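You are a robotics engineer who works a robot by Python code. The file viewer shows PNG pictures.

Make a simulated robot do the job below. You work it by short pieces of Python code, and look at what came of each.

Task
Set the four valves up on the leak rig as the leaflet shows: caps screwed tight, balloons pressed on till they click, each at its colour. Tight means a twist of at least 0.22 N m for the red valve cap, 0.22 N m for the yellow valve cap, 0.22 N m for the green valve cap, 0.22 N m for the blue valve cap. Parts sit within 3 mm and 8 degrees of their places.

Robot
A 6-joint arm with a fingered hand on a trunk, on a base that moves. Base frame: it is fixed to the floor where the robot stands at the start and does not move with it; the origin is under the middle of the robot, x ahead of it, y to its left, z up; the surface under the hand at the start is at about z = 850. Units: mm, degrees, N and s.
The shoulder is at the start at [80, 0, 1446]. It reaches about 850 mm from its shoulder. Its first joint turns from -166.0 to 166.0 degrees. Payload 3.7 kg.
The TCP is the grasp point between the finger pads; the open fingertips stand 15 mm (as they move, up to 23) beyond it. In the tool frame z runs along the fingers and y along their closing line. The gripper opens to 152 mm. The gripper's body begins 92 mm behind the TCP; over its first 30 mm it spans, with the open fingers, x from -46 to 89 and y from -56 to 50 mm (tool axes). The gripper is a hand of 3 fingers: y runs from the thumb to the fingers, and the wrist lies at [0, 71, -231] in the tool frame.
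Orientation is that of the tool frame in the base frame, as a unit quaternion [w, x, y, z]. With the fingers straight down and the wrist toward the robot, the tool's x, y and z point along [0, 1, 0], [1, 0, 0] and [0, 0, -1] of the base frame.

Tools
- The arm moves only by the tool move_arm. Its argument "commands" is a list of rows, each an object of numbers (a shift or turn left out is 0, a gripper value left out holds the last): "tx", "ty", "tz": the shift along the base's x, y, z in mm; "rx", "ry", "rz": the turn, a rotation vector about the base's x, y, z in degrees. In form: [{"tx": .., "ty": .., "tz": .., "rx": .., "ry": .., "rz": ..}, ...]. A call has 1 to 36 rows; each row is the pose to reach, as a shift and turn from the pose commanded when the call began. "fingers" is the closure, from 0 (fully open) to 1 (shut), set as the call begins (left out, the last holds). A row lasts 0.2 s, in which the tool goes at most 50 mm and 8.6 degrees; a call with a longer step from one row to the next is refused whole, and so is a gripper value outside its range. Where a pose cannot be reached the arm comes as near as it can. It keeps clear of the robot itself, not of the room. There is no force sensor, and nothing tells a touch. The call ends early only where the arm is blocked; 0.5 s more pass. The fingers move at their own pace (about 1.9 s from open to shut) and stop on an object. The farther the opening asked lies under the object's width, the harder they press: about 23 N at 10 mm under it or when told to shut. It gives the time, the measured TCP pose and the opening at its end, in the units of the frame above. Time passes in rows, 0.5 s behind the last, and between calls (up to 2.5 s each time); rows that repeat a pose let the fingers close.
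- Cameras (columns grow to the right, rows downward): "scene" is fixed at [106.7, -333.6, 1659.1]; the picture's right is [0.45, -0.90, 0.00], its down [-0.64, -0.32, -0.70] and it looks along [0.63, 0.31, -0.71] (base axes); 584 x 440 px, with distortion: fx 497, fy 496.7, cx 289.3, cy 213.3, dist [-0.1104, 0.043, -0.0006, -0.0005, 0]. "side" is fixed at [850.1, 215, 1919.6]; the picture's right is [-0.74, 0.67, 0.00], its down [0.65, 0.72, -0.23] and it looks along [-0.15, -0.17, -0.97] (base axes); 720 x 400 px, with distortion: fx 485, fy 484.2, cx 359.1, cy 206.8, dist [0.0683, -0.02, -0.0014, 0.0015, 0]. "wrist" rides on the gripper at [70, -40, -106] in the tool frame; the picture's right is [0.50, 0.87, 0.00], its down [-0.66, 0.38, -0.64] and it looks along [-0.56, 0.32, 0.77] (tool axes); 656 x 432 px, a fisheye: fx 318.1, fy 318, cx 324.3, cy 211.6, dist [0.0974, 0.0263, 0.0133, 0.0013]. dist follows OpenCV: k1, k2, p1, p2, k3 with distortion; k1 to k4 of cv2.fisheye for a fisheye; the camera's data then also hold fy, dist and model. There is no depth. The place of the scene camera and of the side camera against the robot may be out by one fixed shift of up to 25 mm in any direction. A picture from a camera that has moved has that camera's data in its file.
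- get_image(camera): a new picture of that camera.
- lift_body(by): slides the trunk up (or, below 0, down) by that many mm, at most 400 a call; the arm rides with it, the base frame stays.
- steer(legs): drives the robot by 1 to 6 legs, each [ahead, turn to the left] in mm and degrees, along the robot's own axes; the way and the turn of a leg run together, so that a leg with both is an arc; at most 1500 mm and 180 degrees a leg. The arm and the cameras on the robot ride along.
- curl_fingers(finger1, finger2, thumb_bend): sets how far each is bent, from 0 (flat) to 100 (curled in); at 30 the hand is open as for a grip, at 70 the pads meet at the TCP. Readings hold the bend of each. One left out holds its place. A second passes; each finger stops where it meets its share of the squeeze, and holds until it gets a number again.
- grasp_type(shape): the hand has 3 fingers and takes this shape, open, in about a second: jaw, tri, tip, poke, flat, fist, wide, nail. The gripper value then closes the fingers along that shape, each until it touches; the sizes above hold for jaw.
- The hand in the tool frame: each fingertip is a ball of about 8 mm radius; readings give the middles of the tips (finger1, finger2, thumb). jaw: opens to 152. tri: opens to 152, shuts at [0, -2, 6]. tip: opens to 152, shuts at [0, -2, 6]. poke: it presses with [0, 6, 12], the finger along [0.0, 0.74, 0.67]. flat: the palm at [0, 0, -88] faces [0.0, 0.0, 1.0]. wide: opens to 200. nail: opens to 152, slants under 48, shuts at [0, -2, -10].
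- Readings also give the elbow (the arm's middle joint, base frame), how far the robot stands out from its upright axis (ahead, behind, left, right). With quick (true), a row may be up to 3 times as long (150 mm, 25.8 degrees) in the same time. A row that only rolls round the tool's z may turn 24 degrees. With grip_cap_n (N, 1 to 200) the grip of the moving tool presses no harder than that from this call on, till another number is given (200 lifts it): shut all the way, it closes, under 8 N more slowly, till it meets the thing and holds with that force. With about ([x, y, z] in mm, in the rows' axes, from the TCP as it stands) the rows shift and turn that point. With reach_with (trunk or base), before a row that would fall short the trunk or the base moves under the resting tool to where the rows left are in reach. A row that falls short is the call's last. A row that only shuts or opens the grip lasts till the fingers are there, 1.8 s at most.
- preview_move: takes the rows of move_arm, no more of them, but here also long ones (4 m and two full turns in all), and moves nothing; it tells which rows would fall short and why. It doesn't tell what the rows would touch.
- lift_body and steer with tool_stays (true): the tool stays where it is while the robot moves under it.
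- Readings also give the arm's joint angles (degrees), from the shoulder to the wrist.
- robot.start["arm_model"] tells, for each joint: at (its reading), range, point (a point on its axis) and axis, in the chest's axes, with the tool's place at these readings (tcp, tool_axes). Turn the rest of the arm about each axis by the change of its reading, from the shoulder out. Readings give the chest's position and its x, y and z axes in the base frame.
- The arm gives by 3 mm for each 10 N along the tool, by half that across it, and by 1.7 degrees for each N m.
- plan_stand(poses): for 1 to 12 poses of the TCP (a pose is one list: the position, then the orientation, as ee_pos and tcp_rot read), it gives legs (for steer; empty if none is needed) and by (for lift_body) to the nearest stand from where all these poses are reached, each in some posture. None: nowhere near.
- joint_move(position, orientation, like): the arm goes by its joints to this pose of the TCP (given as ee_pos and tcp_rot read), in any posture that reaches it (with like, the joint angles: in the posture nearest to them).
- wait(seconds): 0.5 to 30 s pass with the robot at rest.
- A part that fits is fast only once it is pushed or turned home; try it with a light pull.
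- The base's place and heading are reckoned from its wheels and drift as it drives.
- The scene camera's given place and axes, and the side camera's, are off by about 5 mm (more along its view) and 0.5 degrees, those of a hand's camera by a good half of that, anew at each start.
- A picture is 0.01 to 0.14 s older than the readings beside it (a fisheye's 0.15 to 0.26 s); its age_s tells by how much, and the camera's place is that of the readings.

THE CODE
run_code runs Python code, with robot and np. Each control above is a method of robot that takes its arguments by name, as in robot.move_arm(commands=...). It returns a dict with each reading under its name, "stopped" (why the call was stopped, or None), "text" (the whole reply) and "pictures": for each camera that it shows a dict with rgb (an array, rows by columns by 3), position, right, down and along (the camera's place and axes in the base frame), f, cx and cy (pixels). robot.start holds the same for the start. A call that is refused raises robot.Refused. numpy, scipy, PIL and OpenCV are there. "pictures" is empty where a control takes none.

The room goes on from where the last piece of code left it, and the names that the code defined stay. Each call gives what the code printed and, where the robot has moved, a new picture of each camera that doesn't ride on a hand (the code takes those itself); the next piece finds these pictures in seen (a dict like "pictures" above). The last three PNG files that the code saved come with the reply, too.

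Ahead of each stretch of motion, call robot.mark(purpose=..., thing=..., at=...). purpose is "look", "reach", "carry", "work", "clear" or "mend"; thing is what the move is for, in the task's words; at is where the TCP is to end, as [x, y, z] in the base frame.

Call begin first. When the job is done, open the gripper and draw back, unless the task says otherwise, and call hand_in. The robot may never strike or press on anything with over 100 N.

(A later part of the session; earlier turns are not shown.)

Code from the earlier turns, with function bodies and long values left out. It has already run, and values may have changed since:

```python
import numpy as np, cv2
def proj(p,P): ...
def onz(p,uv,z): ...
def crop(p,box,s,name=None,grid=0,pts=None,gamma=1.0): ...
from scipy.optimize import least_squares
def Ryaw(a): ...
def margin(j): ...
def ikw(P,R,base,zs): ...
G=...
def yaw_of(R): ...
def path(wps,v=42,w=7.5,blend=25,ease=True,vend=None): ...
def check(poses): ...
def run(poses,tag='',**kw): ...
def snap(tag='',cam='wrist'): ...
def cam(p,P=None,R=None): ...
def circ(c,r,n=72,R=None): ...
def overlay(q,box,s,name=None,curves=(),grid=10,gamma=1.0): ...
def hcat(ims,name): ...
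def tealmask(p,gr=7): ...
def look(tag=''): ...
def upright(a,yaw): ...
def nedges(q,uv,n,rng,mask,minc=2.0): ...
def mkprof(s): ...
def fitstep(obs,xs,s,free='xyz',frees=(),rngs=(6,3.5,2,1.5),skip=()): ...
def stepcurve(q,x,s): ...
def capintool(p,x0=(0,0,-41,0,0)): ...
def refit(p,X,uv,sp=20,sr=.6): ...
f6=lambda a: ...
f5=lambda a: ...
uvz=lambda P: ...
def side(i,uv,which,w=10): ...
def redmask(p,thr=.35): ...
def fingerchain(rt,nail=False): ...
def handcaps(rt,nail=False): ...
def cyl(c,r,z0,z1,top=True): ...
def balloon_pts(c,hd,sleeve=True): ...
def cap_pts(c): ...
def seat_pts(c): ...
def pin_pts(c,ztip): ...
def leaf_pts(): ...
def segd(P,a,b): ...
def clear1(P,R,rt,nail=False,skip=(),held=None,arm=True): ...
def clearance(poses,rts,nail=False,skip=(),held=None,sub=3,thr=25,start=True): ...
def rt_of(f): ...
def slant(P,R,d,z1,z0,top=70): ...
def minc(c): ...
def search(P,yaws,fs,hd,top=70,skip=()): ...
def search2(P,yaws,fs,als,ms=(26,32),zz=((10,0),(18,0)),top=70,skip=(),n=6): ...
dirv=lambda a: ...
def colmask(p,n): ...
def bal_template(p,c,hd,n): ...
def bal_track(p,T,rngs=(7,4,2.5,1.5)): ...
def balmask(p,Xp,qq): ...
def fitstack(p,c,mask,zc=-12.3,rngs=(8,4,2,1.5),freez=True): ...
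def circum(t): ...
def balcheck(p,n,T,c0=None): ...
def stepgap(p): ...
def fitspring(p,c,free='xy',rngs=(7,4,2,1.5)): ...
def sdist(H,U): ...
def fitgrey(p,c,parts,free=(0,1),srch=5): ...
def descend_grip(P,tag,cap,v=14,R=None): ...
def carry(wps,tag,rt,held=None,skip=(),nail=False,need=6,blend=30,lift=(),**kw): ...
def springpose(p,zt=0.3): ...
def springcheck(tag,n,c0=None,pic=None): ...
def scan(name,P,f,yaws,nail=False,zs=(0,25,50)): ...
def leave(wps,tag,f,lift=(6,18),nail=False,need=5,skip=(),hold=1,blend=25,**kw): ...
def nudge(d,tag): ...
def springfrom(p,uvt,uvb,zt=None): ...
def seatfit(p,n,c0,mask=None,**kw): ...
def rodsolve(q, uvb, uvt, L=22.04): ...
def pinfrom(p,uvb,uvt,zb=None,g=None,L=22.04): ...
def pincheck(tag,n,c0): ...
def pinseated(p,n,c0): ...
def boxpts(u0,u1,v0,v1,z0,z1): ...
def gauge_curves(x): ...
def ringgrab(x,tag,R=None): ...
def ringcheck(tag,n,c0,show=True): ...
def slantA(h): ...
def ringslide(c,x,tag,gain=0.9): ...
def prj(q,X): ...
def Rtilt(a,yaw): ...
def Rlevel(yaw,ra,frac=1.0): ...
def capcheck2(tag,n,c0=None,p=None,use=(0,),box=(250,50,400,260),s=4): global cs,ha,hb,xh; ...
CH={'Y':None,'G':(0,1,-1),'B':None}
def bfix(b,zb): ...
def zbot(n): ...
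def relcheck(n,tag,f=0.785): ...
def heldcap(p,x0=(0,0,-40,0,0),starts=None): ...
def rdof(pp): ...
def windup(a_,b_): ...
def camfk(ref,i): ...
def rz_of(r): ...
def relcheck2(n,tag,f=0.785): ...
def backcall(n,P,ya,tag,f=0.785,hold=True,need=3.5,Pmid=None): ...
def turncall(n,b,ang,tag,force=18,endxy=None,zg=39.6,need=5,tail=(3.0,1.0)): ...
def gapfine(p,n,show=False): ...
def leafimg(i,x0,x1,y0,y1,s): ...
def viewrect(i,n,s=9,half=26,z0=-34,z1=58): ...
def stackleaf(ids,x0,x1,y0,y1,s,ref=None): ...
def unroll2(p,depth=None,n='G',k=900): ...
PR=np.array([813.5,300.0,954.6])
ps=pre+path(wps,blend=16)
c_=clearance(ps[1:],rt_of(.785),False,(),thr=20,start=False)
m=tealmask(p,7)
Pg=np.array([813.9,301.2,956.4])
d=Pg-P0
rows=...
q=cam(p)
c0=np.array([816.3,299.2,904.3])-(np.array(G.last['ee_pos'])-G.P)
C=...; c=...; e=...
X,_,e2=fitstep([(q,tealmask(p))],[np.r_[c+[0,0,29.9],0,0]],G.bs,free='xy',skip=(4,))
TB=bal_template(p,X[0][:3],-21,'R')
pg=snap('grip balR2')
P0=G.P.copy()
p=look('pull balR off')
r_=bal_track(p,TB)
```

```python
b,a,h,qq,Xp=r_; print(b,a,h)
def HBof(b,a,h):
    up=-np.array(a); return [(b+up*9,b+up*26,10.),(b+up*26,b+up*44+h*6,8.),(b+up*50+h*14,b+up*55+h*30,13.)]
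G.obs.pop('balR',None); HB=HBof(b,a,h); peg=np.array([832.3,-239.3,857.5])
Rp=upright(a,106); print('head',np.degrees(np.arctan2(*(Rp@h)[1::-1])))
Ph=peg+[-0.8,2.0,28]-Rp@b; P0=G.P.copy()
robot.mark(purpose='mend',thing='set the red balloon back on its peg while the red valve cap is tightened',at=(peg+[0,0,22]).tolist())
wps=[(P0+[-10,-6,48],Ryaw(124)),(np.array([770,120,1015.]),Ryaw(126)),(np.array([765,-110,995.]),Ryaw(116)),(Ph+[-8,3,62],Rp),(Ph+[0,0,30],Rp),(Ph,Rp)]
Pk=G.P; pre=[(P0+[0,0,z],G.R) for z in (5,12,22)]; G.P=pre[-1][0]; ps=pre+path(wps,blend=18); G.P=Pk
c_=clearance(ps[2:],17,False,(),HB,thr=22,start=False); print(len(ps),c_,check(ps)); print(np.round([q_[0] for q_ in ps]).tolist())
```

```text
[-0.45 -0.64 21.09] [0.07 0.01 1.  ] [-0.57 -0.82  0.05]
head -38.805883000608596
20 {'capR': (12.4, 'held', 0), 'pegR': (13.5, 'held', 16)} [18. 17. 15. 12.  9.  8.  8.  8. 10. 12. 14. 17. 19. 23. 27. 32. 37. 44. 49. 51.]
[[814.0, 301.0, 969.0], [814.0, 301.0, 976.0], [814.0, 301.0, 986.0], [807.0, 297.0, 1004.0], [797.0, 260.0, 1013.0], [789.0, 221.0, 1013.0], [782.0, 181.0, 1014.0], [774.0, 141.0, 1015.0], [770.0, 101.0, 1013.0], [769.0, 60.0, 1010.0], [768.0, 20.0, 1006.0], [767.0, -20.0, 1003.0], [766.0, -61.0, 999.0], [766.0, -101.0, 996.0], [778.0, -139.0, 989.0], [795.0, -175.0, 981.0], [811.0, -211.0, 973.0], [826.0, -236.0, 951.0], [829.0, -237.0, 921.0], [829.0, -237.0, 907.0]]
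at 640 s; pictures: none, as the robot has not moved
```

```python
run(ps,'balR to peg')
p=look('balR over peg'); q=cam(p); b,a,h,qq,Xp=bal_track(p,TB); B=G.P+G.R@b; print(B,np.degrees((G.R@a)[:2]))
pg0=np.array([832.3,-239.3,857.5])-(np.array(G.last['ee_pos'])-G.P-[0.2,-2.8,0.6])*[1,1,1]+[-1.2,3.4,0]; print(pg0)
hcat([overlay(q,(280,90,370,210),8,None,[circ(peg,4.5,30),circ(peg+[0,0,13.5],4.5,30)],gamma=.7),crop(p,(280,90,370,210),8,gamma=.7)],'a.png')
print([(i,np.round(proj(cam(G.pics[i]),np.array([peg+[0,0,7]]))[0])) for i in (148,164,165,199,200,155,141)])
```

```text
balR to peg t=644.8 cmd=[ 829.5 -236.9  906.5] yaw=106.0 meas-cmd=[ 0.4 -2.2  1.6] drot=[0.05, 0.27, -0.01] open=16.6 stopped=None
    j [32.8, 32.7, 0.0, 55.8, -31.7, -61.1, -121.2] tips [[11.6, 5.6, 4.6], [-13.7, 6.7, 5.9], [-0.5, -15.4, 5.3]] bend [69.0, 67.0, 65.0] zs 1446.6
   rest rd-cmd [ 0.41 -2.31  1.4 ] [ 0.05  0.27 -0.01] fk-cmd [ 2.44 -2.03  0.8 ] open 16.3 [[11.6, 5.6, 4.6], [-13.7, 6.7, 5.9], [0.8, -15.8, 5.0]]
pic 274 wrist balR over peg
 balloon in hand: shift [1.17 0.28 0.13] turn [-1.8  2.2 -6. ] fit 0.38 160
[ 832.01 -237.3   885.43] [ 1.18 -0.86]
[ 830.89 -236.39  856.7 ]
[(148, array([117., -36.])), (164, array([339., 267.])), (165, array([338., 332.])), (199, array([194., 117.])), (200, array([180., 135.])), (155, array([ 82., 211.])), (141, array([264., 284.]))]
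at 645 s; pictures: scene, side, a.png
```

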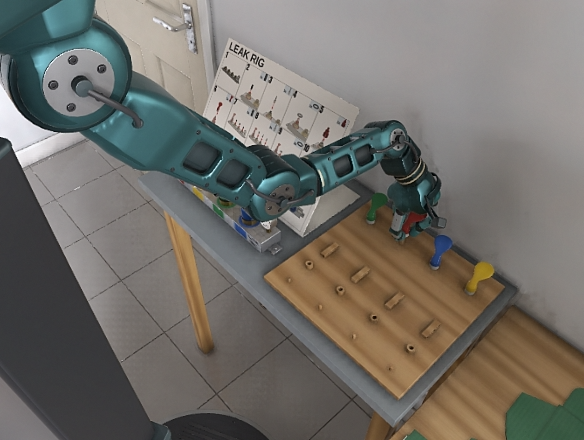

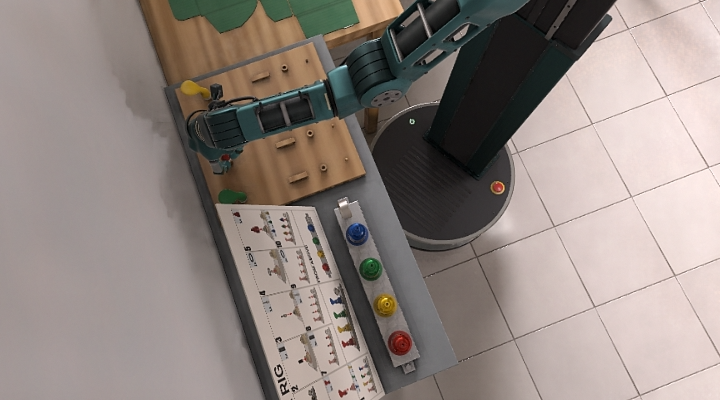

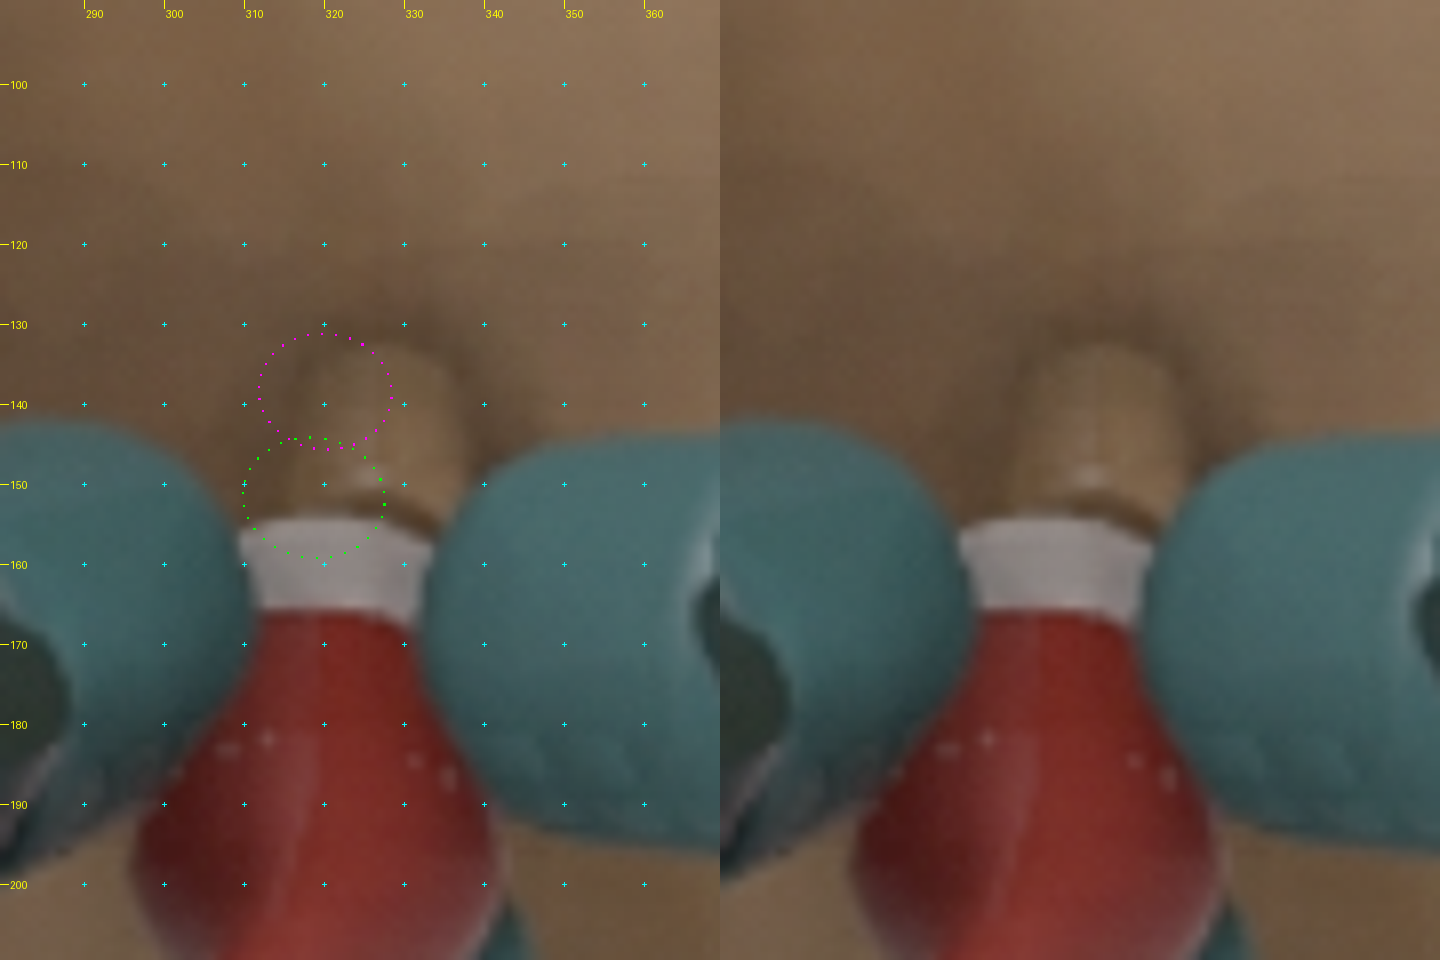

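```python
def pegfit(p,zt,c0,r0=5.5,h0=18,free_h=True):
    q=cam(p); mask=tealmask(p,5)|(cv2.dilate(((p['rgb'].astype(int).max(2)-p['rgb'].astype(int).min(2))<22).astype(np.uint8),np.ones((3,3),np.uint8))>0)
    def model(x):
        c=np.r_[x[:2],zt]; d=q['position']-c; a0=np.arctan2(d[1],d[0]); A=a0+np.radians(np.linspace(-80,80,33)); Ps=[];Ts=[]
        for z in (0,x[3]): Ps.append(c+np.c_[x[2]*np.cos(A),x[2]*np.sin(A),0*A+z]); Ts.append(np.c_[-np.sin(A),np.cos(A),0*A])
        for s in (-1,1):
            a=a0+s*np.radians(86); Z=np.linspace(1,x[3]-1,16); Ps.append(c+np.c_[0*Z+x[2]*np.cos(a),0*Z+x[2]*np.sin(a),Z]); Ts.append(np.tile([0,0,1.],(16,1)))
        return np.concatenate(Ps),np.concatenate(Ts)
    x=np.r_[c0[:2],r0,h0]
    for rng in (3,2,1.5):
        P,T=model(x); uv=proj(q,P); tt=proj(q,P+.05*T)-uv; tt/=np.linalg.norm(tt,axis=1)[:,None]; nn=np.c_[tt[:,1],-tt[:,0]]
        e,ok=nedges(q,uv,nn,rng,mask)
        o=least_squares(lambda x:np.r_[np.einsum('ni,ni->n',proj(q,model(x)[0])-e,nn)[ok],(x[2]-r0)*2,(x[3]-h0)*(.2 if free_h else 20)],x,loss='cauchy',f_scale=.6); x=o.x
    return x,(round(float(np.median(np.abs(o.fun))),2),int(ok.sum())),model(x)[0]
nb=onz(q,np.array([327.3,132.3]),857.6); dcam=(q['position']-nb)[:2]; dcam/=np.linalg.norm(dcam); c0=np.r_[nb[:2]-5.5*dcam,857.6]; print(c0)
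x,e,C=pegfit(p,857.6,c0); print(x,e,'base - peg',B[:2]-x[:2],B[2]-857.6-x[3])
hcat([overlay(q,(295,115,360,185),10,None,[C,Xp@TB['R']@G.R.T+G.P],gamma=.7)],'a.png')
```

```text
[ 830.82 -235.77  857.6 ]
[ 830.71 -235.24    5.5    18.23] (0.17, 61) base - peg [ 1.3  -2.06] 9.598772349442193
at 645 s; pictures: a.png
```

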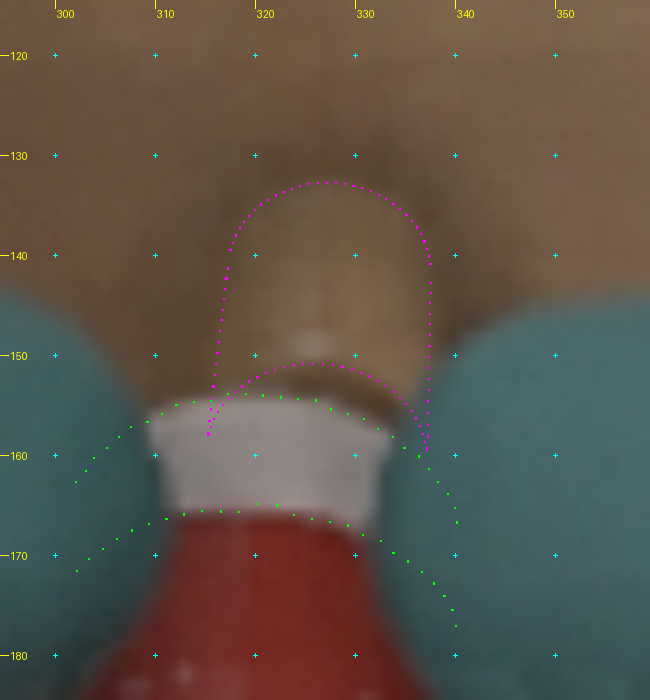

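```python
Rp=upright(a,106); P1=np.r_[x[:2],857.6+x[3]+2.5]-Rp@b; d=P1-G.P
run([(G.P+d*[.8,.8,.45],Rp),(G.P+d*[1,1,.85],Rp),(P1,Rp)],'balR above peg')
p=look('balR above peg'); q=cam(p); b,a,h,qq,Xp=bal_track(p,TB); B=G.P+G.R@b
zt=859.0-(G.last['ee_pos'][2]-G.P[2])
x,e,C=pegfit(p,zt,x[:2],h0=18.2,free_h=False); print(x,e,'base - peg',B[:2]-x[:2],B[2]-zt-x[3],np.degrees((G.R@a)[:2]))
hcat([overlay(q,(295,115,360,185),10,None,[C,Xp@TB['R']@G.R.T+G.P],gamma=.7)],'a.png')
```

```text
balR above peg t=646.4 cmd=[ 828.6 -235.1  899.5] yaw=106.0 meas-cmd=[ 2.6 -2.2 -0.1] drot=[-0.11, -0.12, 0.09] open=15.4 stopped=None
    j [32.7, 33.8, 0.0, 52.4, -31.9, -60.0, -120.3] tips [[11.6, 5.6, 4.6], [-13.7, 6.7, 5.9], [0.8, -15.8, 5.0]] bend [68.0, 67.0, 65.0] zs 1446.6
   rest rd-cmd [ 2.68 -2.25  0.04] [-0.11 -0.12  0.09] fk-cmd [ 3.61 -0.98  0.36] open 15.8 [[11.6, 5.6, 4.6], [-13.7, 6.7, 5.9], [0.3, -15.0, 5.6]]
pic 275 wrist balR above peg
 balloon in hand: shift [ 1.43  0.37 -0.25] turn [-1.8  2.2 -6.3] fit 0.41 159
[ 830.05 -235.23    5.84   18.2 ] (0.16, 35) base - peg [0.95 0.02] 0.8033717073479565 [ 0.01 -0.01]
at 647 s; pictures: scene, side, a.png
```

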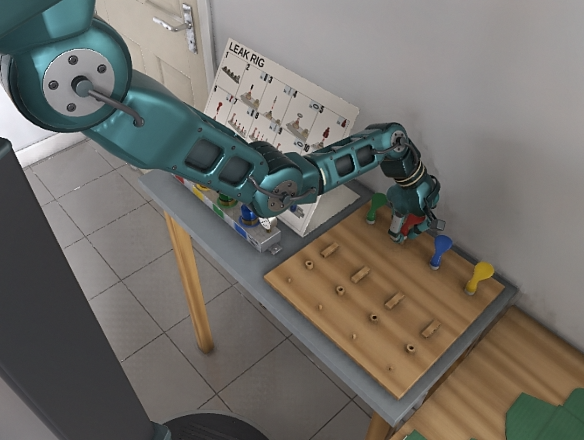

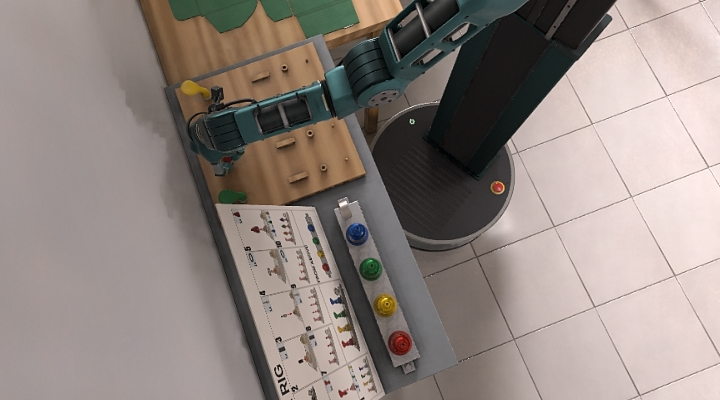

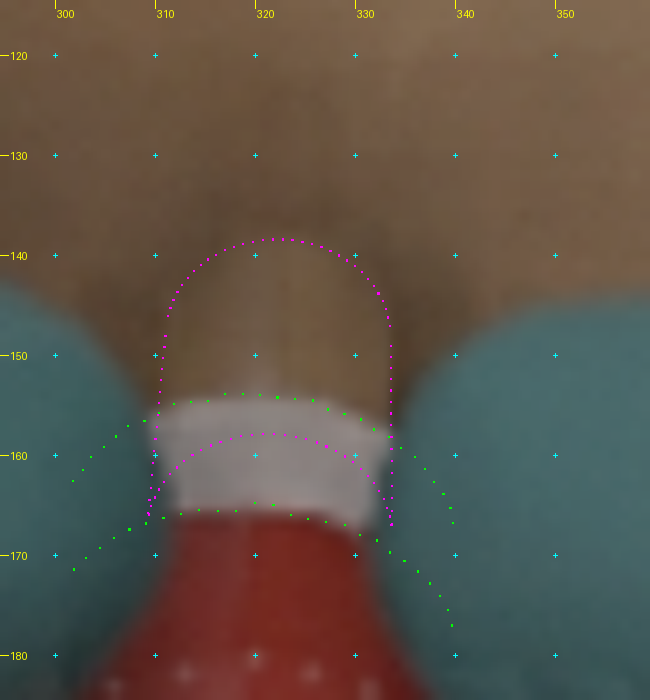

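```python
P0=G.P.copy(); z0=G.last['ee_pos'][2]-G.P[2]
run([(P0+[-1.0,0,0],G.R),(P0+[-1.2,0,-2],G.R),(P0+[-1.2,0,-4.5],G.R),(P0+[-1.2,0,-6.5],G.R)],'balR dip peg')
dz=G.last['ee_pos'][2]-G.P[2]-z0; print('z change',dz)
if dz<2.0:
    P0=G.P.copy(); zend=859.0+b[2]-0.3-0.3
    run([(np.r_[P0[:2],P0[2]+(zend-P0[2])*s],G.R) for s in (.3,.62,.88,1)],'balR on peg')
p=look('balR on peg'); b,a,h,qq,Xp=bal_track(p,TB)
hcat([crop(p,(250,90,400,260),5,gamma=.7),crop(G.pics[90],(250,90,400,260),5,gamma=.7)],'a.png')
```

```text
balR dip peg t=648.2 cmd=[ 827.4 -235.1  893. ] yaw=106.0 meas-cmd=[ 1.6 -1.6  0.8] drot=[-0.23, -0.14, 0.09] open=16.0 stopped=None
    j [32.8, 33.7, 0.0, 51.2, -32.3, -58.9, -119.6] tips [[11.6, 5.6, 4.6], [-13.7, 6.7, 5.9], [0.3, -15.0, 5.6]] bend [68.0, 67.0, 65.0] zs 1446.6
z change 0.7999999999999545
balR on peg t=649.5 cmd=[ 827.4 -235.1  880. ] yaw=106.0 meas-cmd=[ 2.  -1.5  0.9] drot=[-0.21, -0.25, -0.02] open=17.0 stopped=None
    j [32.8, 34.4, 0.0, 47.1, -33.5, -56.0, -117.4] tips [[10.6, 6.1, 4.8], [-13.7, 6.7, 5.9], [0.3, -15.0, 5.6]] bend [69.0, 67.0, 65.0] zs 1446.6
   rest rd-cmd [ 1.98 -1.45  0.82] [-0.21 -0.25 -0.02] fk-cmd [ 2.65 -1.12  1.69] open 16.5 [[11.6, 6.0, 4.9], [-13.7, 6.7, 5.9], [0.3, -15.0, 5.6]]
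pic 276 wrist balR on peg
 balloon in hand: shift [1.51 0.47 0.22] turn [-1.8  1.4 -5.8] fit 0.43 156
at 650 s; pictures: scene, side, a.png
```

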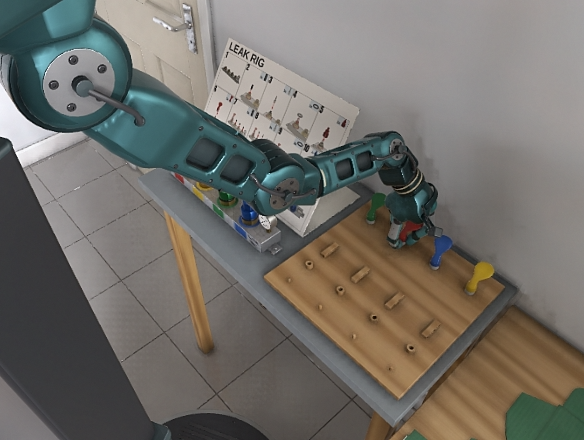

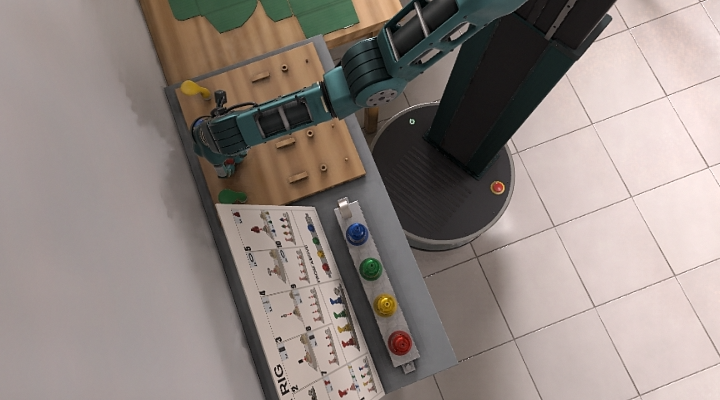

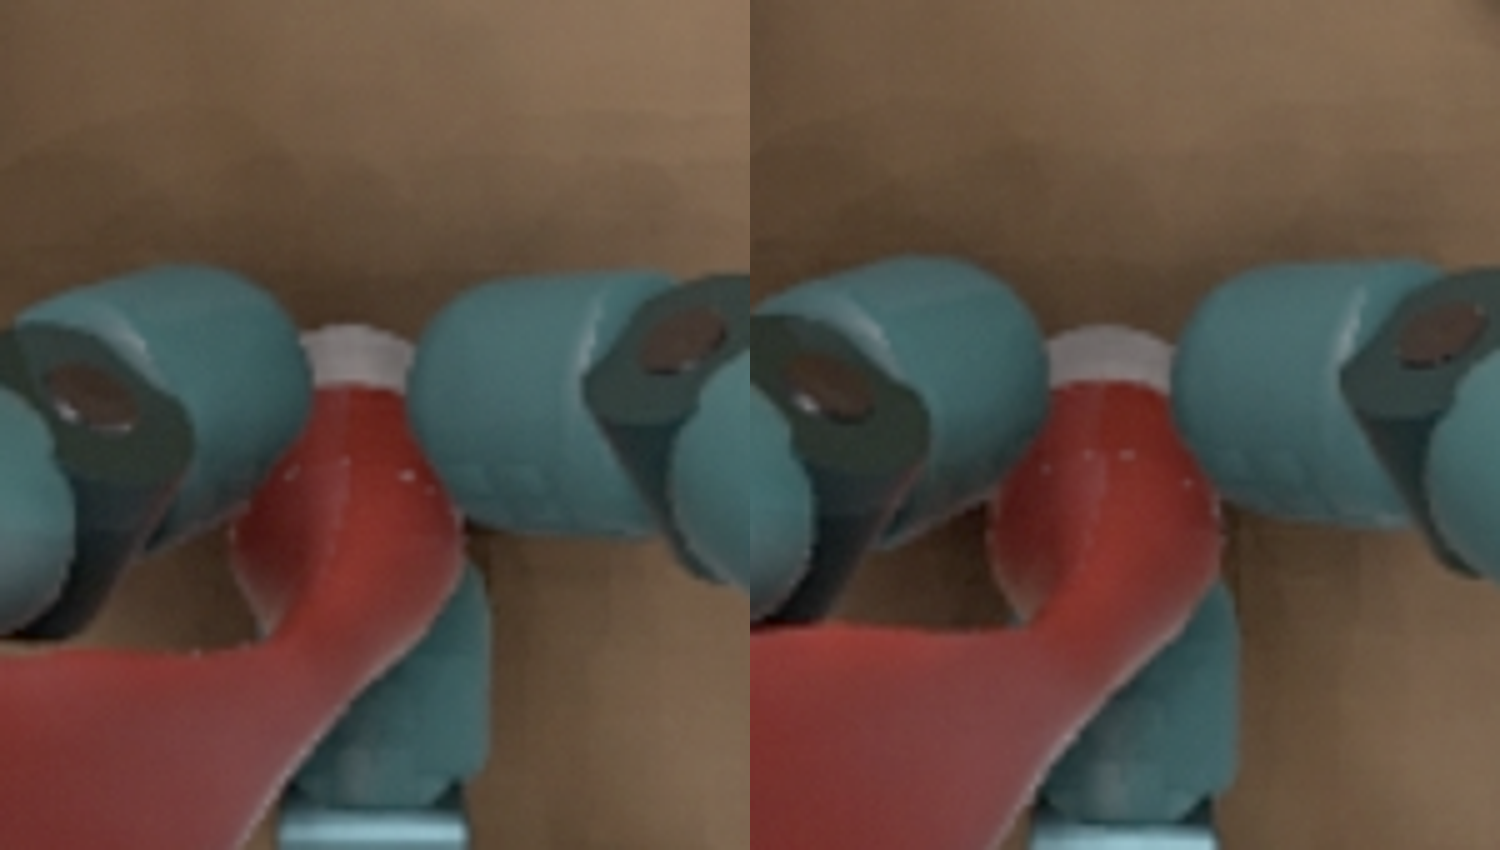

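```python
robot.mark(purpose='clear',thing='red balloon on its peg',at=(G.P+28*dirv(172)).tolist())
Bp=G.P+G.R@b; hd=np.degrees(np.arctan2(*(G.R@h)[1::-1])); print(Bp,hd)
run([(G.P.copy(),G.R)],'rel balR peg',fingers=0.71); p=snap('rel balR peg'); b,a,h,qq,Xp=bal_track(p,TB)
Bp=G.P+G.R@b; hd=np.degrees(np.arctan2(*(G.R@h)[1::-1])); print(Bp,hd,np.degrees((G.R@a)[:2])); G.balR_rd=Bp+np.array(G.last['ee_pos'])-G.P; G.balR_hd=hd
G.obs['balR']=balloon_pts(Bp,hd); G.obs.pop('pegR',None)
sR=np.array(G.seat['R'],float)
for y in (104,108,112,116,120,130,150,170,180,190,194,198,202):
    P=np.r_[sR[:2],932.]; print(y,round(float(margin(ikw(P,Ryaw(y),G.base,1446))),1),clearance([(P,Ryaw(y))],rt_of(.785),False,('capR','seatR'),thr=20,start=False))
P0=G.P.copy()
for al in (160,170,180):
    rows=[(P0+4*dirv(al)+[0,0,.5],Ryaw(106)),(P0+15*dirv(al)+[0,0,4],Ryaw(106)),(P0+27*dirv(al)+[0,0,12],Ryaw(106)),(P0+32*dirv(al)+[0,0,34],Ryaw(107)),(P0+36*dirv(al)+[0,0,65],Ryaw(110))]
    print(al,clearance(rows,rt_of(.71),False,(),thr=20))
hcat([crop(p,(230,90,420,290),4,gamma=.7)],'a.png')
```

```text
[ 830.09 -235.2   858.96] -40.83980449736799
rel balR peg t=651.4 cmd=[ 827.4 -235.1  880. ] yaw=106.0 meas-cmd=[ 0.7 -0.7  0.5] drot=[-0.13, -0.01, -0.02] open=43.9 stopped=None
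    j [32.8, 34.3, 0.0, 47.1, -33.5, -56.0, -117.5] tips [[26.5, 14.8, 6.0], [-25.7, 14.9, 6.8], [-0.3, -29.9, 5.7]] bend [59.0, 58.0, 59.0] zs 1446.6
pic 277 wrist rel balR peg
 balloon in hand: shift [ 3.51  0.05 -1.67] turn [-1.4  2.8 -6.9] fit 0.29 191
[ 831.7  -235.85  857.14] -41.92226660550134 [-0.42  0.54]
104 -99.0 {}
108 -99.0 {}
112 -99.0 {}
116 24.1 {}
120 27.1 {}
130 29.4 {}
150 37.5 {}
170 43.3 {}
180 31.9 {'capY': (15.9, 'f12', 0)}
190 19.8 {'capY': (14.3, 'f12', 0)}
194 14.7 {'capY': (14.7, 'f12', 0)}
198 9.5 {'capY': (15.6, 'f12', 0)}
202 4.3 {'capY': (17.2, 'f12', 0)}
160 {'balR': (3.8, 'th2', 1), 'balB': (6.3, 'th1', 0), 'balG': (7.0, 'f21', 0)}
170 {'balR': (4.9, 'th2', 0), 'balB': (6.3, 'th1', 0), 'balG': (7.5, 'f21', 0)}
180 {'balR': (3.7, 'f23', 1), 'balB': (5.4, 'th1', 1), 'balG': (7.9, 'f21', 0)}
at 651 s; pictures: scene, side, a.png
```

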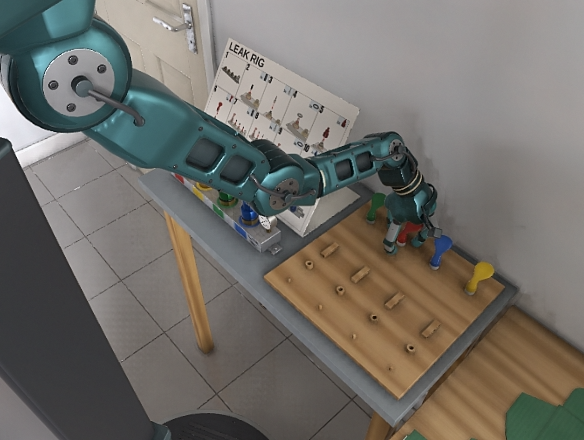

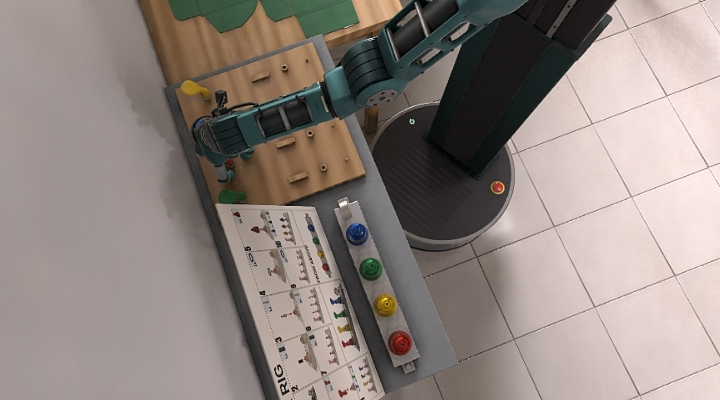

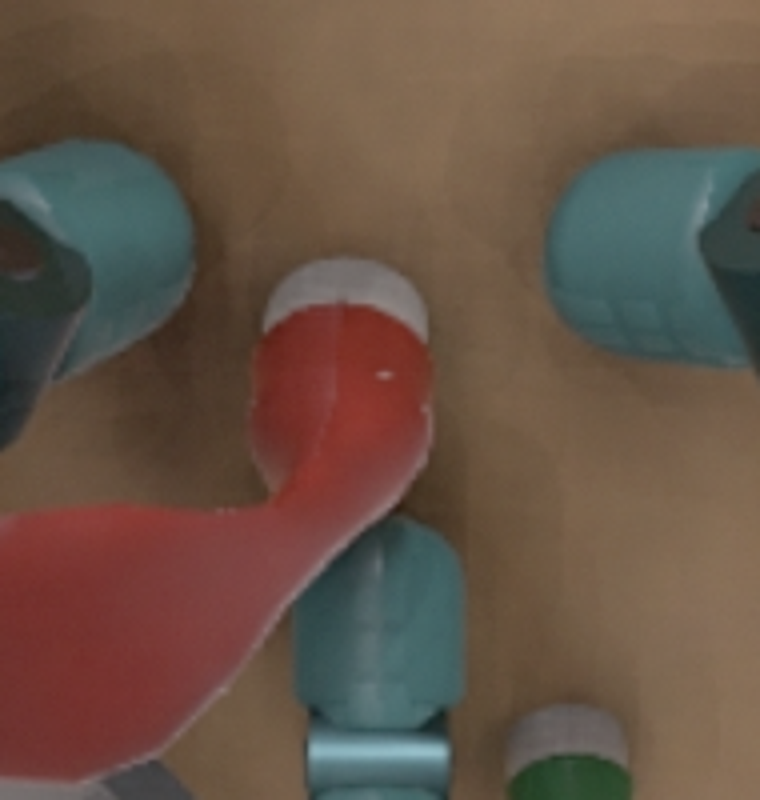

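```python
al=168; rows=[(P0+4*dirv(al)+[0,0,.5],Ryaw(106)),(P0+15*dirv(al)+[0,0,4],Ryaw(106)),(P0+27*dirv(al)+[0,0,12],Ryaw(106)),(P0+33*dirv(al)+[0,0,34],Ryaw(107)),(P0+40*dirv(al)+[0,0,68],Ryaw(111))]
PRc=np.r_[sR[:2]+[-0.8,1.5],957.]
Pk,Rk=G.P,G.R; G.P,G.R=rows[-1]
ps=rows+path([(np.array([760,-110,995.]),Ryaw(130)),(np.array([755,130,1005.]),Ryaw(170)),(PRc+[-6,-16,42],Ryaw(197)),(PRc+[0,0,18],Ryaw(199)),(PRc,Ryaw(199))],blend=18); G.P,G.R=Pk,Rk
c_=clearance(ps,rt_of(.71),False,(),thr=20); print(len(ps),c_,check(ps)); assert minc(c_)>4.4 and check(ps).min()>3
robot.mark(purpose='mend',thing='reach the red valve cap to finish tightening it',at=[sR[0],sR[1],932.0])
run(ps,'to capR again')
p=look('over capR2'); xx,b,a,q,e=capintool(p,x0=(0,0,-66,0,0)); print('cap in tool',b,e,G.P+G.R@b)
hcat([overlay(q,(250,40,400,240),4,None,[stepcurve(q,xx,G.cap)],gamma=.7)],'a.png')
```

```text
21 {'balR': (4.7, 'th2', 1), 'balB': (6.3, 'th1', 0), 'balG': (7.4, 'f21', 0), 'capR': (13.8, 'f13', 20)} [44. 51. 49. 44. 36. 33. 29. 25. 22. 21. 19. 19. 18. 17. 16. 14. 12.  9.  7.  7.  7.]
to capR again t=656.0 cmd=[814.1 301.8 957. ] yaw=-161.0 meas-cmd=[ 1.2 -2.1 -0.6] drot=[-0.41, 0.01, -0.2] open=43.7 stopped=None
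    j [-25.5, 28.3, 0.0, 74.8, -10.5, -64.5, -164.6] tips [[26.5, 14.8, 6.0], [-25.7, 14.9, 6.8], [-0.3, -29.9, 5.7]] bend [59.0, 58.0, 59.0] zs 1446.6
   rest rd-cmd [ 1.5 -2.2 -0.7] [-0.23 -0.12 -0.2 ] fk-cmd [ 2.68 -0.95  0.06] open 43.7 [[26.5, 14.8, 6.0], [-25.7, 14.9, 6.8], [-0.3, -29.9, 5.7]]
pic 278 wrist over capR2
cap in tool [ 1.4   0.55 63.4 ] (0.28, 188) [814.03 300.3  893.6 ]
at 657 s; pictures: scene, side, a.png
```

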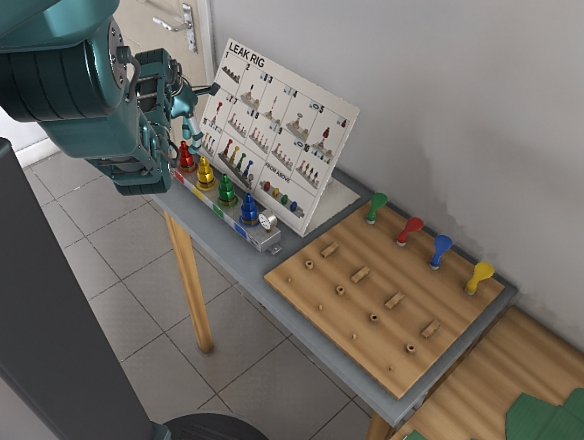

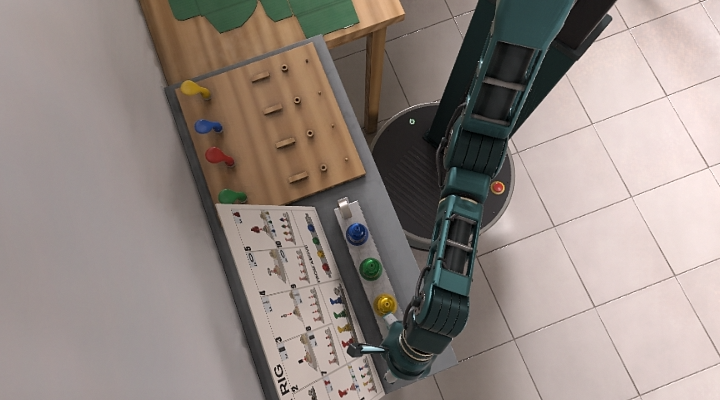

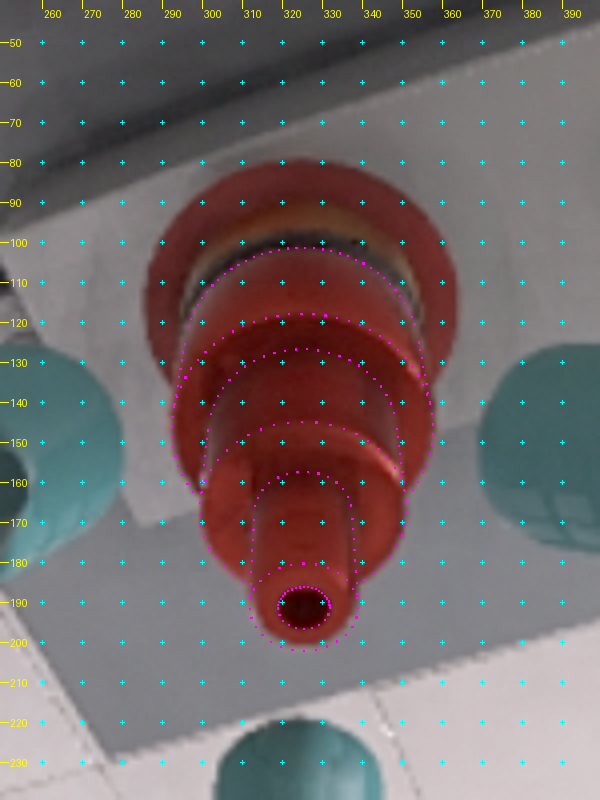

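```python
G.hist['R']=[]; G.turned['R']=800; CH['R']=None
Pg=np.array([814.2,300.3,932.8]); d=Pg-G.P
run([(G.P+d*[.7,.7,.2],G.R),(G.P+d*[1,1,.55],G.R),(G.P+d*[1,1,.85],G.R),(Pg,G.R)],'R11 down',fingers=.785)
p=snap('R11 down'); b=capintool(p)[1]; print(b,gapfine(p,'R')[:2]); b=(b+bfix(b,892.0))/2
robot.mark(purpose='work',thing='screw the red valve cap tight',at=G.P.tolist())
for k in (11,12,13):
    if k>11:
        z=932.9-(k-11)*.25
        p,b=backcall('R',(814.4,300.1,z),199,'R%d'%k,Pmid=(814.8,300.6,z)); print('   depth before',G.turned['R'],gapfine(p,'R')[:2]); b=(b+bfix(b,892.0-(k-11)*.28))/2; print('   b',b,rz_of(G.last))
    assert np.hypot(*b[:2])<2.6
    p,b3=turncall('R',b,-82,'R%d'%k,force=23,endxy=(815.0,301.0),tail=(3.0,1.0))
    if rz_of(G.last)[1]>0.5: break
hcat([crop(p,(250,70,400,260),4,gamma=.7)],'a.png')
```

```text
R11 down t=657.7 cmd=[814.2 300.3 932.8] yaw=-161.0 meas-cmd=[ 2.1 -1.6  0.1] drot=[-0.39, -0.15, -0.36] open=32.8 stopped=None
    j [-25.4, 27.8, 0.0, 70.1, -10.9, -59.4, -163.6] tips [[21.3, 12.1, 5.9], [-21.4, 12.0, 5.4], [-0.5, -24.3, 6.7]] bend [62.0, 62.0, 61.0] zs 1446.6
pic 279 wrist R11 down
[-0.47 -1.2  39.2 ] (np.float64(-12.05), np.float64(-12.45))
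R11 t=661.2 cmd=[813.8 301.5 932.3] yaw=117.0 meas-cmd=[2.1 0.4 0.7] drot=[0.61, -0.09, -0.04] open=21.7 stopped=None
    j [-30.9, 50.1, 0.0, 27.6, -38.6, -87.4, -73.1] tips [[16.6, 9.0, 5.6], [-14.7, 8.0, 7.0], [-0.4, -18.7, 5.0]] bend [65.0, 66.0, 63.0] zs 1447.5
pic 280 wrist R11
   turned 882 cap in tool [ 2.06 -2.67 38.32] (0.42, 140) seat [813.94 300.3  906.23] depth -12.55 band [-18.35, -11.5, 6.85] heading lag (np.float64(-0.04), np.float64(0.06)) {}
R12 back t=663.5 cmd=[814.4 300.1 932.6] yaw=-161.0 meas-cmd=[-0.1 -0.6 -1.1] drot=[0.03, -0.16, 0.06] open=32.9 stopped=None
    j [-25.2, 27.5, 0.0, 70.8, -10.3, -59.4, -164.1] tips [[22.5, 12.8, 6.4], [-22.1, 12.7, 5.0], [-0.1, -24.5, 5.3]] bend [61.0, 61.0, 62.0] zs 1447.6
pic 281 wrist R12 back
   cap in tool [ 0.26 -1.21 38.77] (0.27, 179) cap at [815.6 300.3 893.9] {}
   depth before 882 (np.float64(-12.83), np.float64(-13.5))
   b [ 0.04 -1.09 39.12] (np.float64(0.06), np.float64(0.1))
R12 t=666.8 cmd=[814.5 302.  932.1] yaw=117.0 meas-cmd=[2.3 0.2 1.3] drot=[0.42, 0.22, -0.04] open=17.6 stopped=None
    j [-30.9, 51.6, 0.0, 24.5, -38.7, -86.5, -72.3] tips [[14.5, 9.1, 6.9], [-13.4, 7.9, 6.7], [-0.2, -19.5, 6.0]] bend [65.0, 66.0, 64.0] zs 1447.5
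pic 282 wrist R12
   turned 964 cap in tool [ 2.4  -2.27 39.61] (0.36, 136) seat [813.8  300.05 905.44] depth -12.96 band [-18.55, -12.05, 6.5] heading lag (np.float64(-0.04), np.float64(0.01)) {}
R13 back t=669.2 cmd=[814.4 300.1 932.4] yaw=-161.0 meas-cmd=[ 1.9 -3.4 -0.2] drot=[-0.35, 0.11, 0.22] open=33.9 stopped=None
    j [-25.1, 27.7, 0.0, 70.5, -10.3, -59.6, -164.4] tips [[21.1, 12.1, 6.1], [-21.6, 11.9, 6.3], [0.2, -25.3, 6.3]] bend [62.0, 61.0, 61.0] zs 1446.2
pic 283 wrist R13 back
   cap in tool [ 0.09 -0.69 38.42] (0.33, 172) cap at [815.1 300.2 894. ] {}
   depth before 964 (np.float64(-12.82), np.float64(-13.73))
   b [-0.41 -0.41 39.24] (np.float64(0.22), np.float64(0.2))
R13 t=672.9 cmd=[814.4 301.2 931.9] yaw=117.0 meas-cmd=[ 0.3 -1.8  0.1] drot=[0.2, 0.17, -0.04] open=23.6 stopped=None
    j [-31.0, 50.7, 0.0, 26.0, -38.8, -87.1, -72.6] tips [[13.8, 8.2, 5.8], [-15.8, 9.4, 5.8], [0.1, -18.7, 3.8]] bend [66.0, 65.0, 63.0] zs 1446.2
pic 284 wrist R13
   turned 1046 cap in tool [-0.67 -1.65 38.24] (0.4, 137) seat [816.59 301.29 906.72] depth -13.21 band [-18.2, -12.15, 6.05] heading lag (np.float64(-0.04), np.float64(-0.0)) {}
at 673 s; pictures: scene, side, a.png
```

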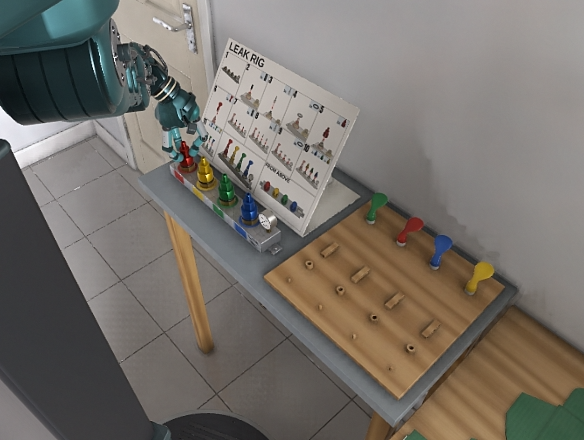

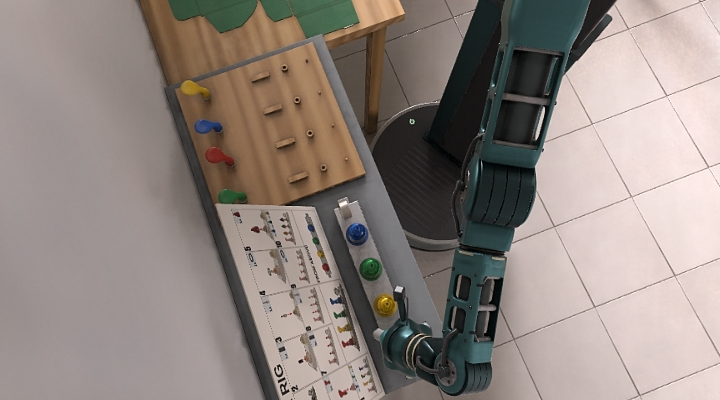

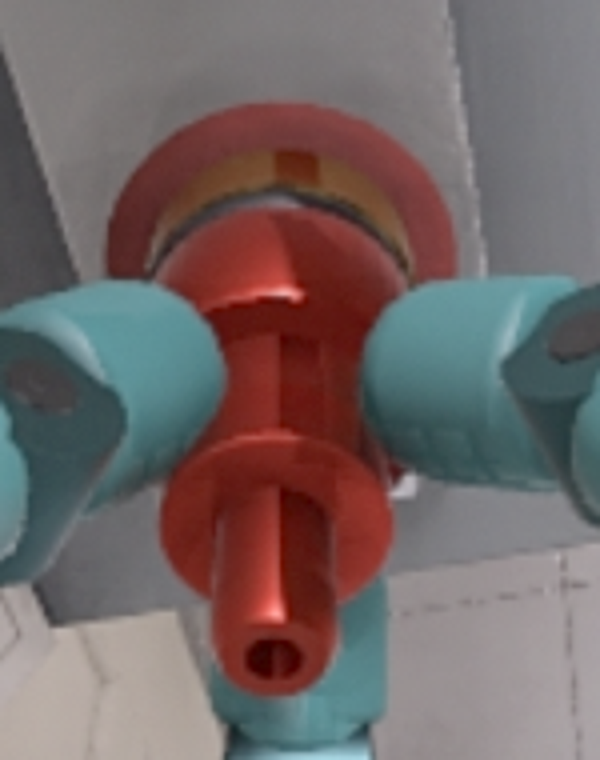

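```python
for k in (14,15,16,17):
    z=932.9
    p,b=backcall('R',(814.8,300.1,z),199,'R%d'%k,Pmid=(815.0,300.6,z)); print('   depth before',G.turned['R'],gapfine(p,'R')[:2]); b=(b+bfix(b,891.0))/2; print('   b',b,rz_of(G.last))
    assert np.hypot(*b[:2])<2.6
    p,b3=turncall('R',b,-81,'R%d'%k,force=23,endxy=(815.2,300.8),tail=(3.0,1.2,.6))
    if rz_of(G.last)[1]>0.55:
        u,p=relcheck2('R','R%d'%k); break
hcat([crop(p,(250,70,400,260),4,gamma=.7)],'a.png')
```

```text
R14 back t=675.1 cmd=[814.8 300.1 932.9] yaw=-161.0 meas-cmd=[ 0.7 -1.7 -0.5] drot=[-0.32, -0.05, -0.29] open=33.2 stopped=None
    j [-25.3, 27.8, 0.0, 70.3, -10.8, -59.5, -163.8] tips [[20.6, 12.6, 6.0], [-22.2, 13.4, 6.1], [0.6, -25.2, 6.3]] bend [61.0, 61.0, 61.0] zs 1445.9
pic 285 wrist R14 back
   cap in tool [ 0.38 -0.17 39.69] (0.34, 171) cap at [815.1 299.8 893.2] {}
   depth before 1046 (np.float64(-13.32), np.float64(-14.12))
   b [ 0.02  0.04 40.29] (np.float64(-0.29), np.float64(-0.11))
R14 t=679.1 cmd=[815.2 300.8 932.4] yaw=118.0 meas-cmd=[ 2.1 -0.8  0.9] drot=[0.42, 0.22, 0.02] open=18.8 stopped=None
    j [-30.7, 50.1, 0.0, 27.5, -38.8, -86.9, -74.2] tips [[16.6, 8.5, 5.7], [-15.1, 8.8, 6.9], [-0.6, -17.1, 5.4]] bend [65.0, 65.0, 65.0] zs 1447.3
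pic 286 wrist R14
   turned 1127 cap in tool [ 0.52 -0.33 39.52] (0.39, 130) seat [815.31 301.93 906.27] depth -13.48 band [-18.55, -12.65, 5.9] heading lag (np.float64(0.02), np.float64(0.05)) {}
R15 back t=681.4 cmd=[814.8 300.1 932.9] yaw=-161.0 meas-cmd=[ 2.8 -0.3  0.2] drot=[-0.03, 0.16, -0.04] open=32.7 stopped=None
    j [-25.2, 27.9, 0.0, 70.1, -10.3, -59.4, -164.0] tips [[20.9, 12.1, 5.8], [-21.4, 12.2, 6.5], [0.1, -24.5, 6.2]] bend [61.0, 61.0, 62.0] zs 1447.6
pic 287 wrist R15 back
   cap in tool [ 1.21 -0.27 39.35] (0.37, 168) cap at [815.4 299.  893.5] {}
   depth before 1127 (np.float64(-13.89), np.float64(-14.5))
   b [ 0.63  0.06 40.31] (np.float64(-0.04), np.float64(0.03))
R15 t=685.3 cmd=[815.8 301.  932.4] yaw=118.0 meas-cmd=[ 1.  -0.2 -1. ] drot=[0.03, 0.36, 0.49] open=17.8 stopped=None
    j [-30.9, 51.2, 0.0, 24.7, -39.1, -85.8, -73.6] tips [[16.0, 9.0, 6.0], [-15.8, 8.3, 6.7], [0.1, -16.2, 6.2]] bend [65.0, 65.0, 65.0] zs 1447.6
pic 288 wrist R15
   turned 1208 cap in tool [ 1.12 -0.12 39.04] (0.39, 123) seat [815.38 302.54 907.12] depth -14.1 band [-18.6, -13.0, 5.6] heading lag (np.float64(0.49), np.float64(0.53)) {}
R16 back t=687.8 cmd=[814.8 300.1 932.9] yaw=-161.0 meas-cmd=[ 2.4 -0.2  0.3] drot=[-0.29, -0.21, 0.06] open=33.8 stopped=None
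    j [-25.3, 27.8, 0.0, 70.4, -10.6, -59.5, -164.1] tips [[22.4, 11.5, 6.0], [-21.3, 12.4, 6.0], [0.2, -24.0, 6.3]] bend [61.0, 62.0, 61.0] zs 1446.3
pic 289 wrist R16 back
   cap in tool [ 0.32 -0.14 40.73] (0.3, 178) cap at [815.  299.8 892.2] {}
   depth before 1208 (np.float64(-14.1), np.float64(-15.27))
   b [ 0.01  0.03 41.24] (np.float64(0.06), np.float64(0.14))
R16 t=691.7 cmd=[815.2 300.8 932.4] yaw=118.0 meas-cmd=[ 0.2 -1.5  1. ] drot=[-0.06, 0.22, 0.38] open=20.6 stopped=None
    j [-31.0, 49.6, 0.0, 28.3, -39.3, -87.4, -74.8] tips [[13.9, 7.7, 5.1], [-14.9, 8.9, 5.2], [-0.7, -16.5, 5.1]] bend [67.0, 66.0, 65.0] zs 1446.3
pic 290 wrist R16
   turned 1289 cap in tool [-0.65  0.04 40.36] (0.31, 126) seat [816.54 301.86 905.59] depth -13.88 band [-18.85, -13.0, 5.85] heading lag (np.float64(0.38), np.float64(0.61)) {}
   rest rd-cmd [ 0.27 -0.97  1.14] [-0.06  0.22  0.35] fk-cmd [ 1.48 -1.08  0.94] open 20.6 [[13.9, 7.7, 5.1], [-14.2, 7.0, 4.6], [0.1, -16.3, 5.1]]
pic 291 wrist R16 held
R16 release t=693.7 cmd=[815.2 300.8 932.4] yaw=118.0 meas-cmd=[ 0.2 -1.7  0.9] drot=[-0.08, 0.33, 0.13] open=32.1 stopped=None
    j [-31.0, 49.9, 0.0, 27.8, -39.2, -87.5, -74.2] tips [[19.6, 11.8, 6.1], [-20.1, 11.5, 5.9], [0.0, -24.2, 6.1]] bend [62.0, 62.0, 61.0] zs 1446.3
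pic 292 wrist R16 released
   AT REST: cam [-0.05  0.08 -0.48] | heading lag held (reading,fk) (np.float64(0.35), np.float64(0.46)) released (np.float64(0.13), np.float64(0.07)) | twist by cam 0.28 Nm, by fk 0.23 Nm | depth -13.97 -14.08 band [-18.35, -12.85, 5.5]
at 694 s; pictures: scene, side, a.png
```

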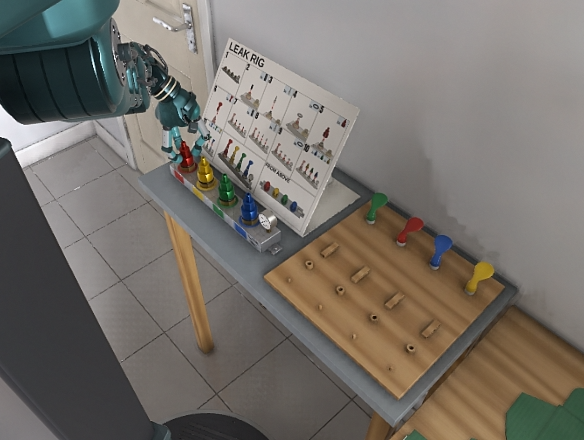

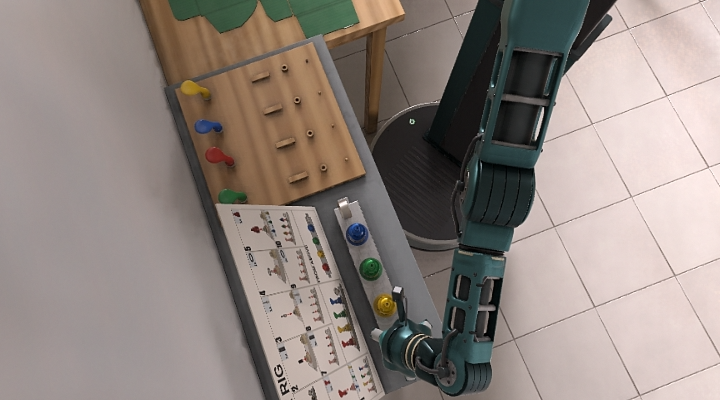

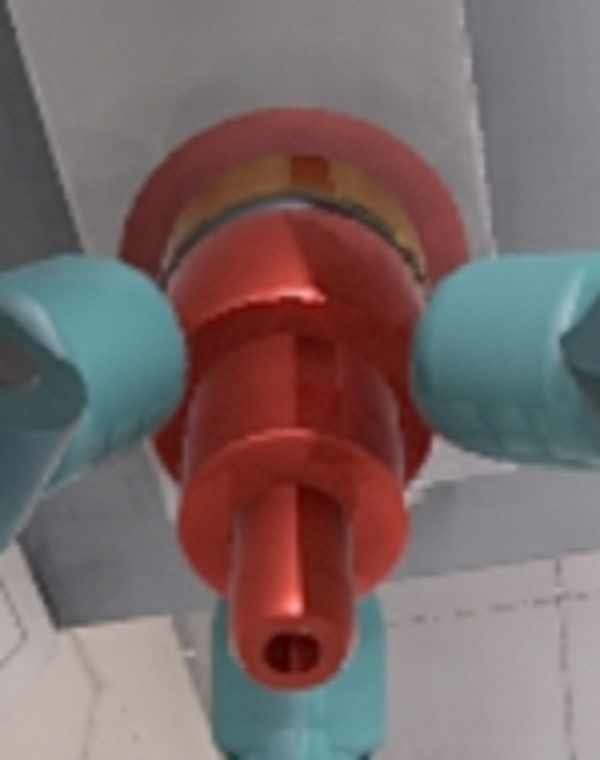

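```python
def snug(n,c_xy,zb,y1,ang,tag,f=0.70,need=5,zg=18.0,fopen=None):
    """regrip on the wide step at heading y1 and twist by ang"""
    y0=yaw_of(G.R)%360; P0=G.P.copy(); P1=np.r_[c_xy,zb+zg]; m=max(4,int(np.ceil(abs(y1-y0)/8.3)))
    rows=[]
    for i in range(1,m+1):
        s=i/m; sz=np.clip((i-1)/(m-1),0,1); sz=sz*sz*(3-2*sz)
        rows.append((np.r_[P0[:2]+(P1[:2]-P0[:2])*min(1,2*s),P0[2]+(P1[2]-P0[2])*sz],Ryaw(y0+(y1-y0)*s)))
    sk=('seat'+n,'cap'+n); tw=[(P1,Ryaw(y1+ang*s)) for s in (.25,.5,.75,1)]
    c_=clearance(rows+tw,rt_of(f),False,sk,thr=16); mj=check(rows+tw).min(); print(c_,mj); assert minc(c_)>=need and mj>=3
    run(rows,tag+' down',fingers=f); p=snap(tag+' down'); xx,b,a,q,e=capintool(p,x0=(0,0,-zg,0,0)); print('   cap in tool',b,e)
    hcat([overlay(q,(230,70,420,320),3,None,[stepcurve(q,xx,G.cap)],gamma=.7)],'a.png'); return p,b
p,b=snug('R',(815.0,300.0),891.3,160,-24,'R snug')
```

```text
{} 28.0
R snug down t=695.3 cmd=[815.  300.  909.3] yaw=160.0 meas-cmd=[ 1.9 -1.8 -0.6] drot=[-0.35, -0.1, -0.11] open=46.5 stopped=None
    j [-29.9, 34.6, 0.0, 52.9, -36.1, -67.9, -114.4] tips [[26.7, 15.0, 6.0], [-27.7, 15.0, 6.0], [-0.1, -31.0, 6.1]] bend [58.0, 58.0, 58.0] zs 1446.2
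pic 293 wrist R snug down
   cap in tool [ 0.23  1.03 17.74] (0.37, 205)
at 695 s; pictures: scene, side, a.png
```

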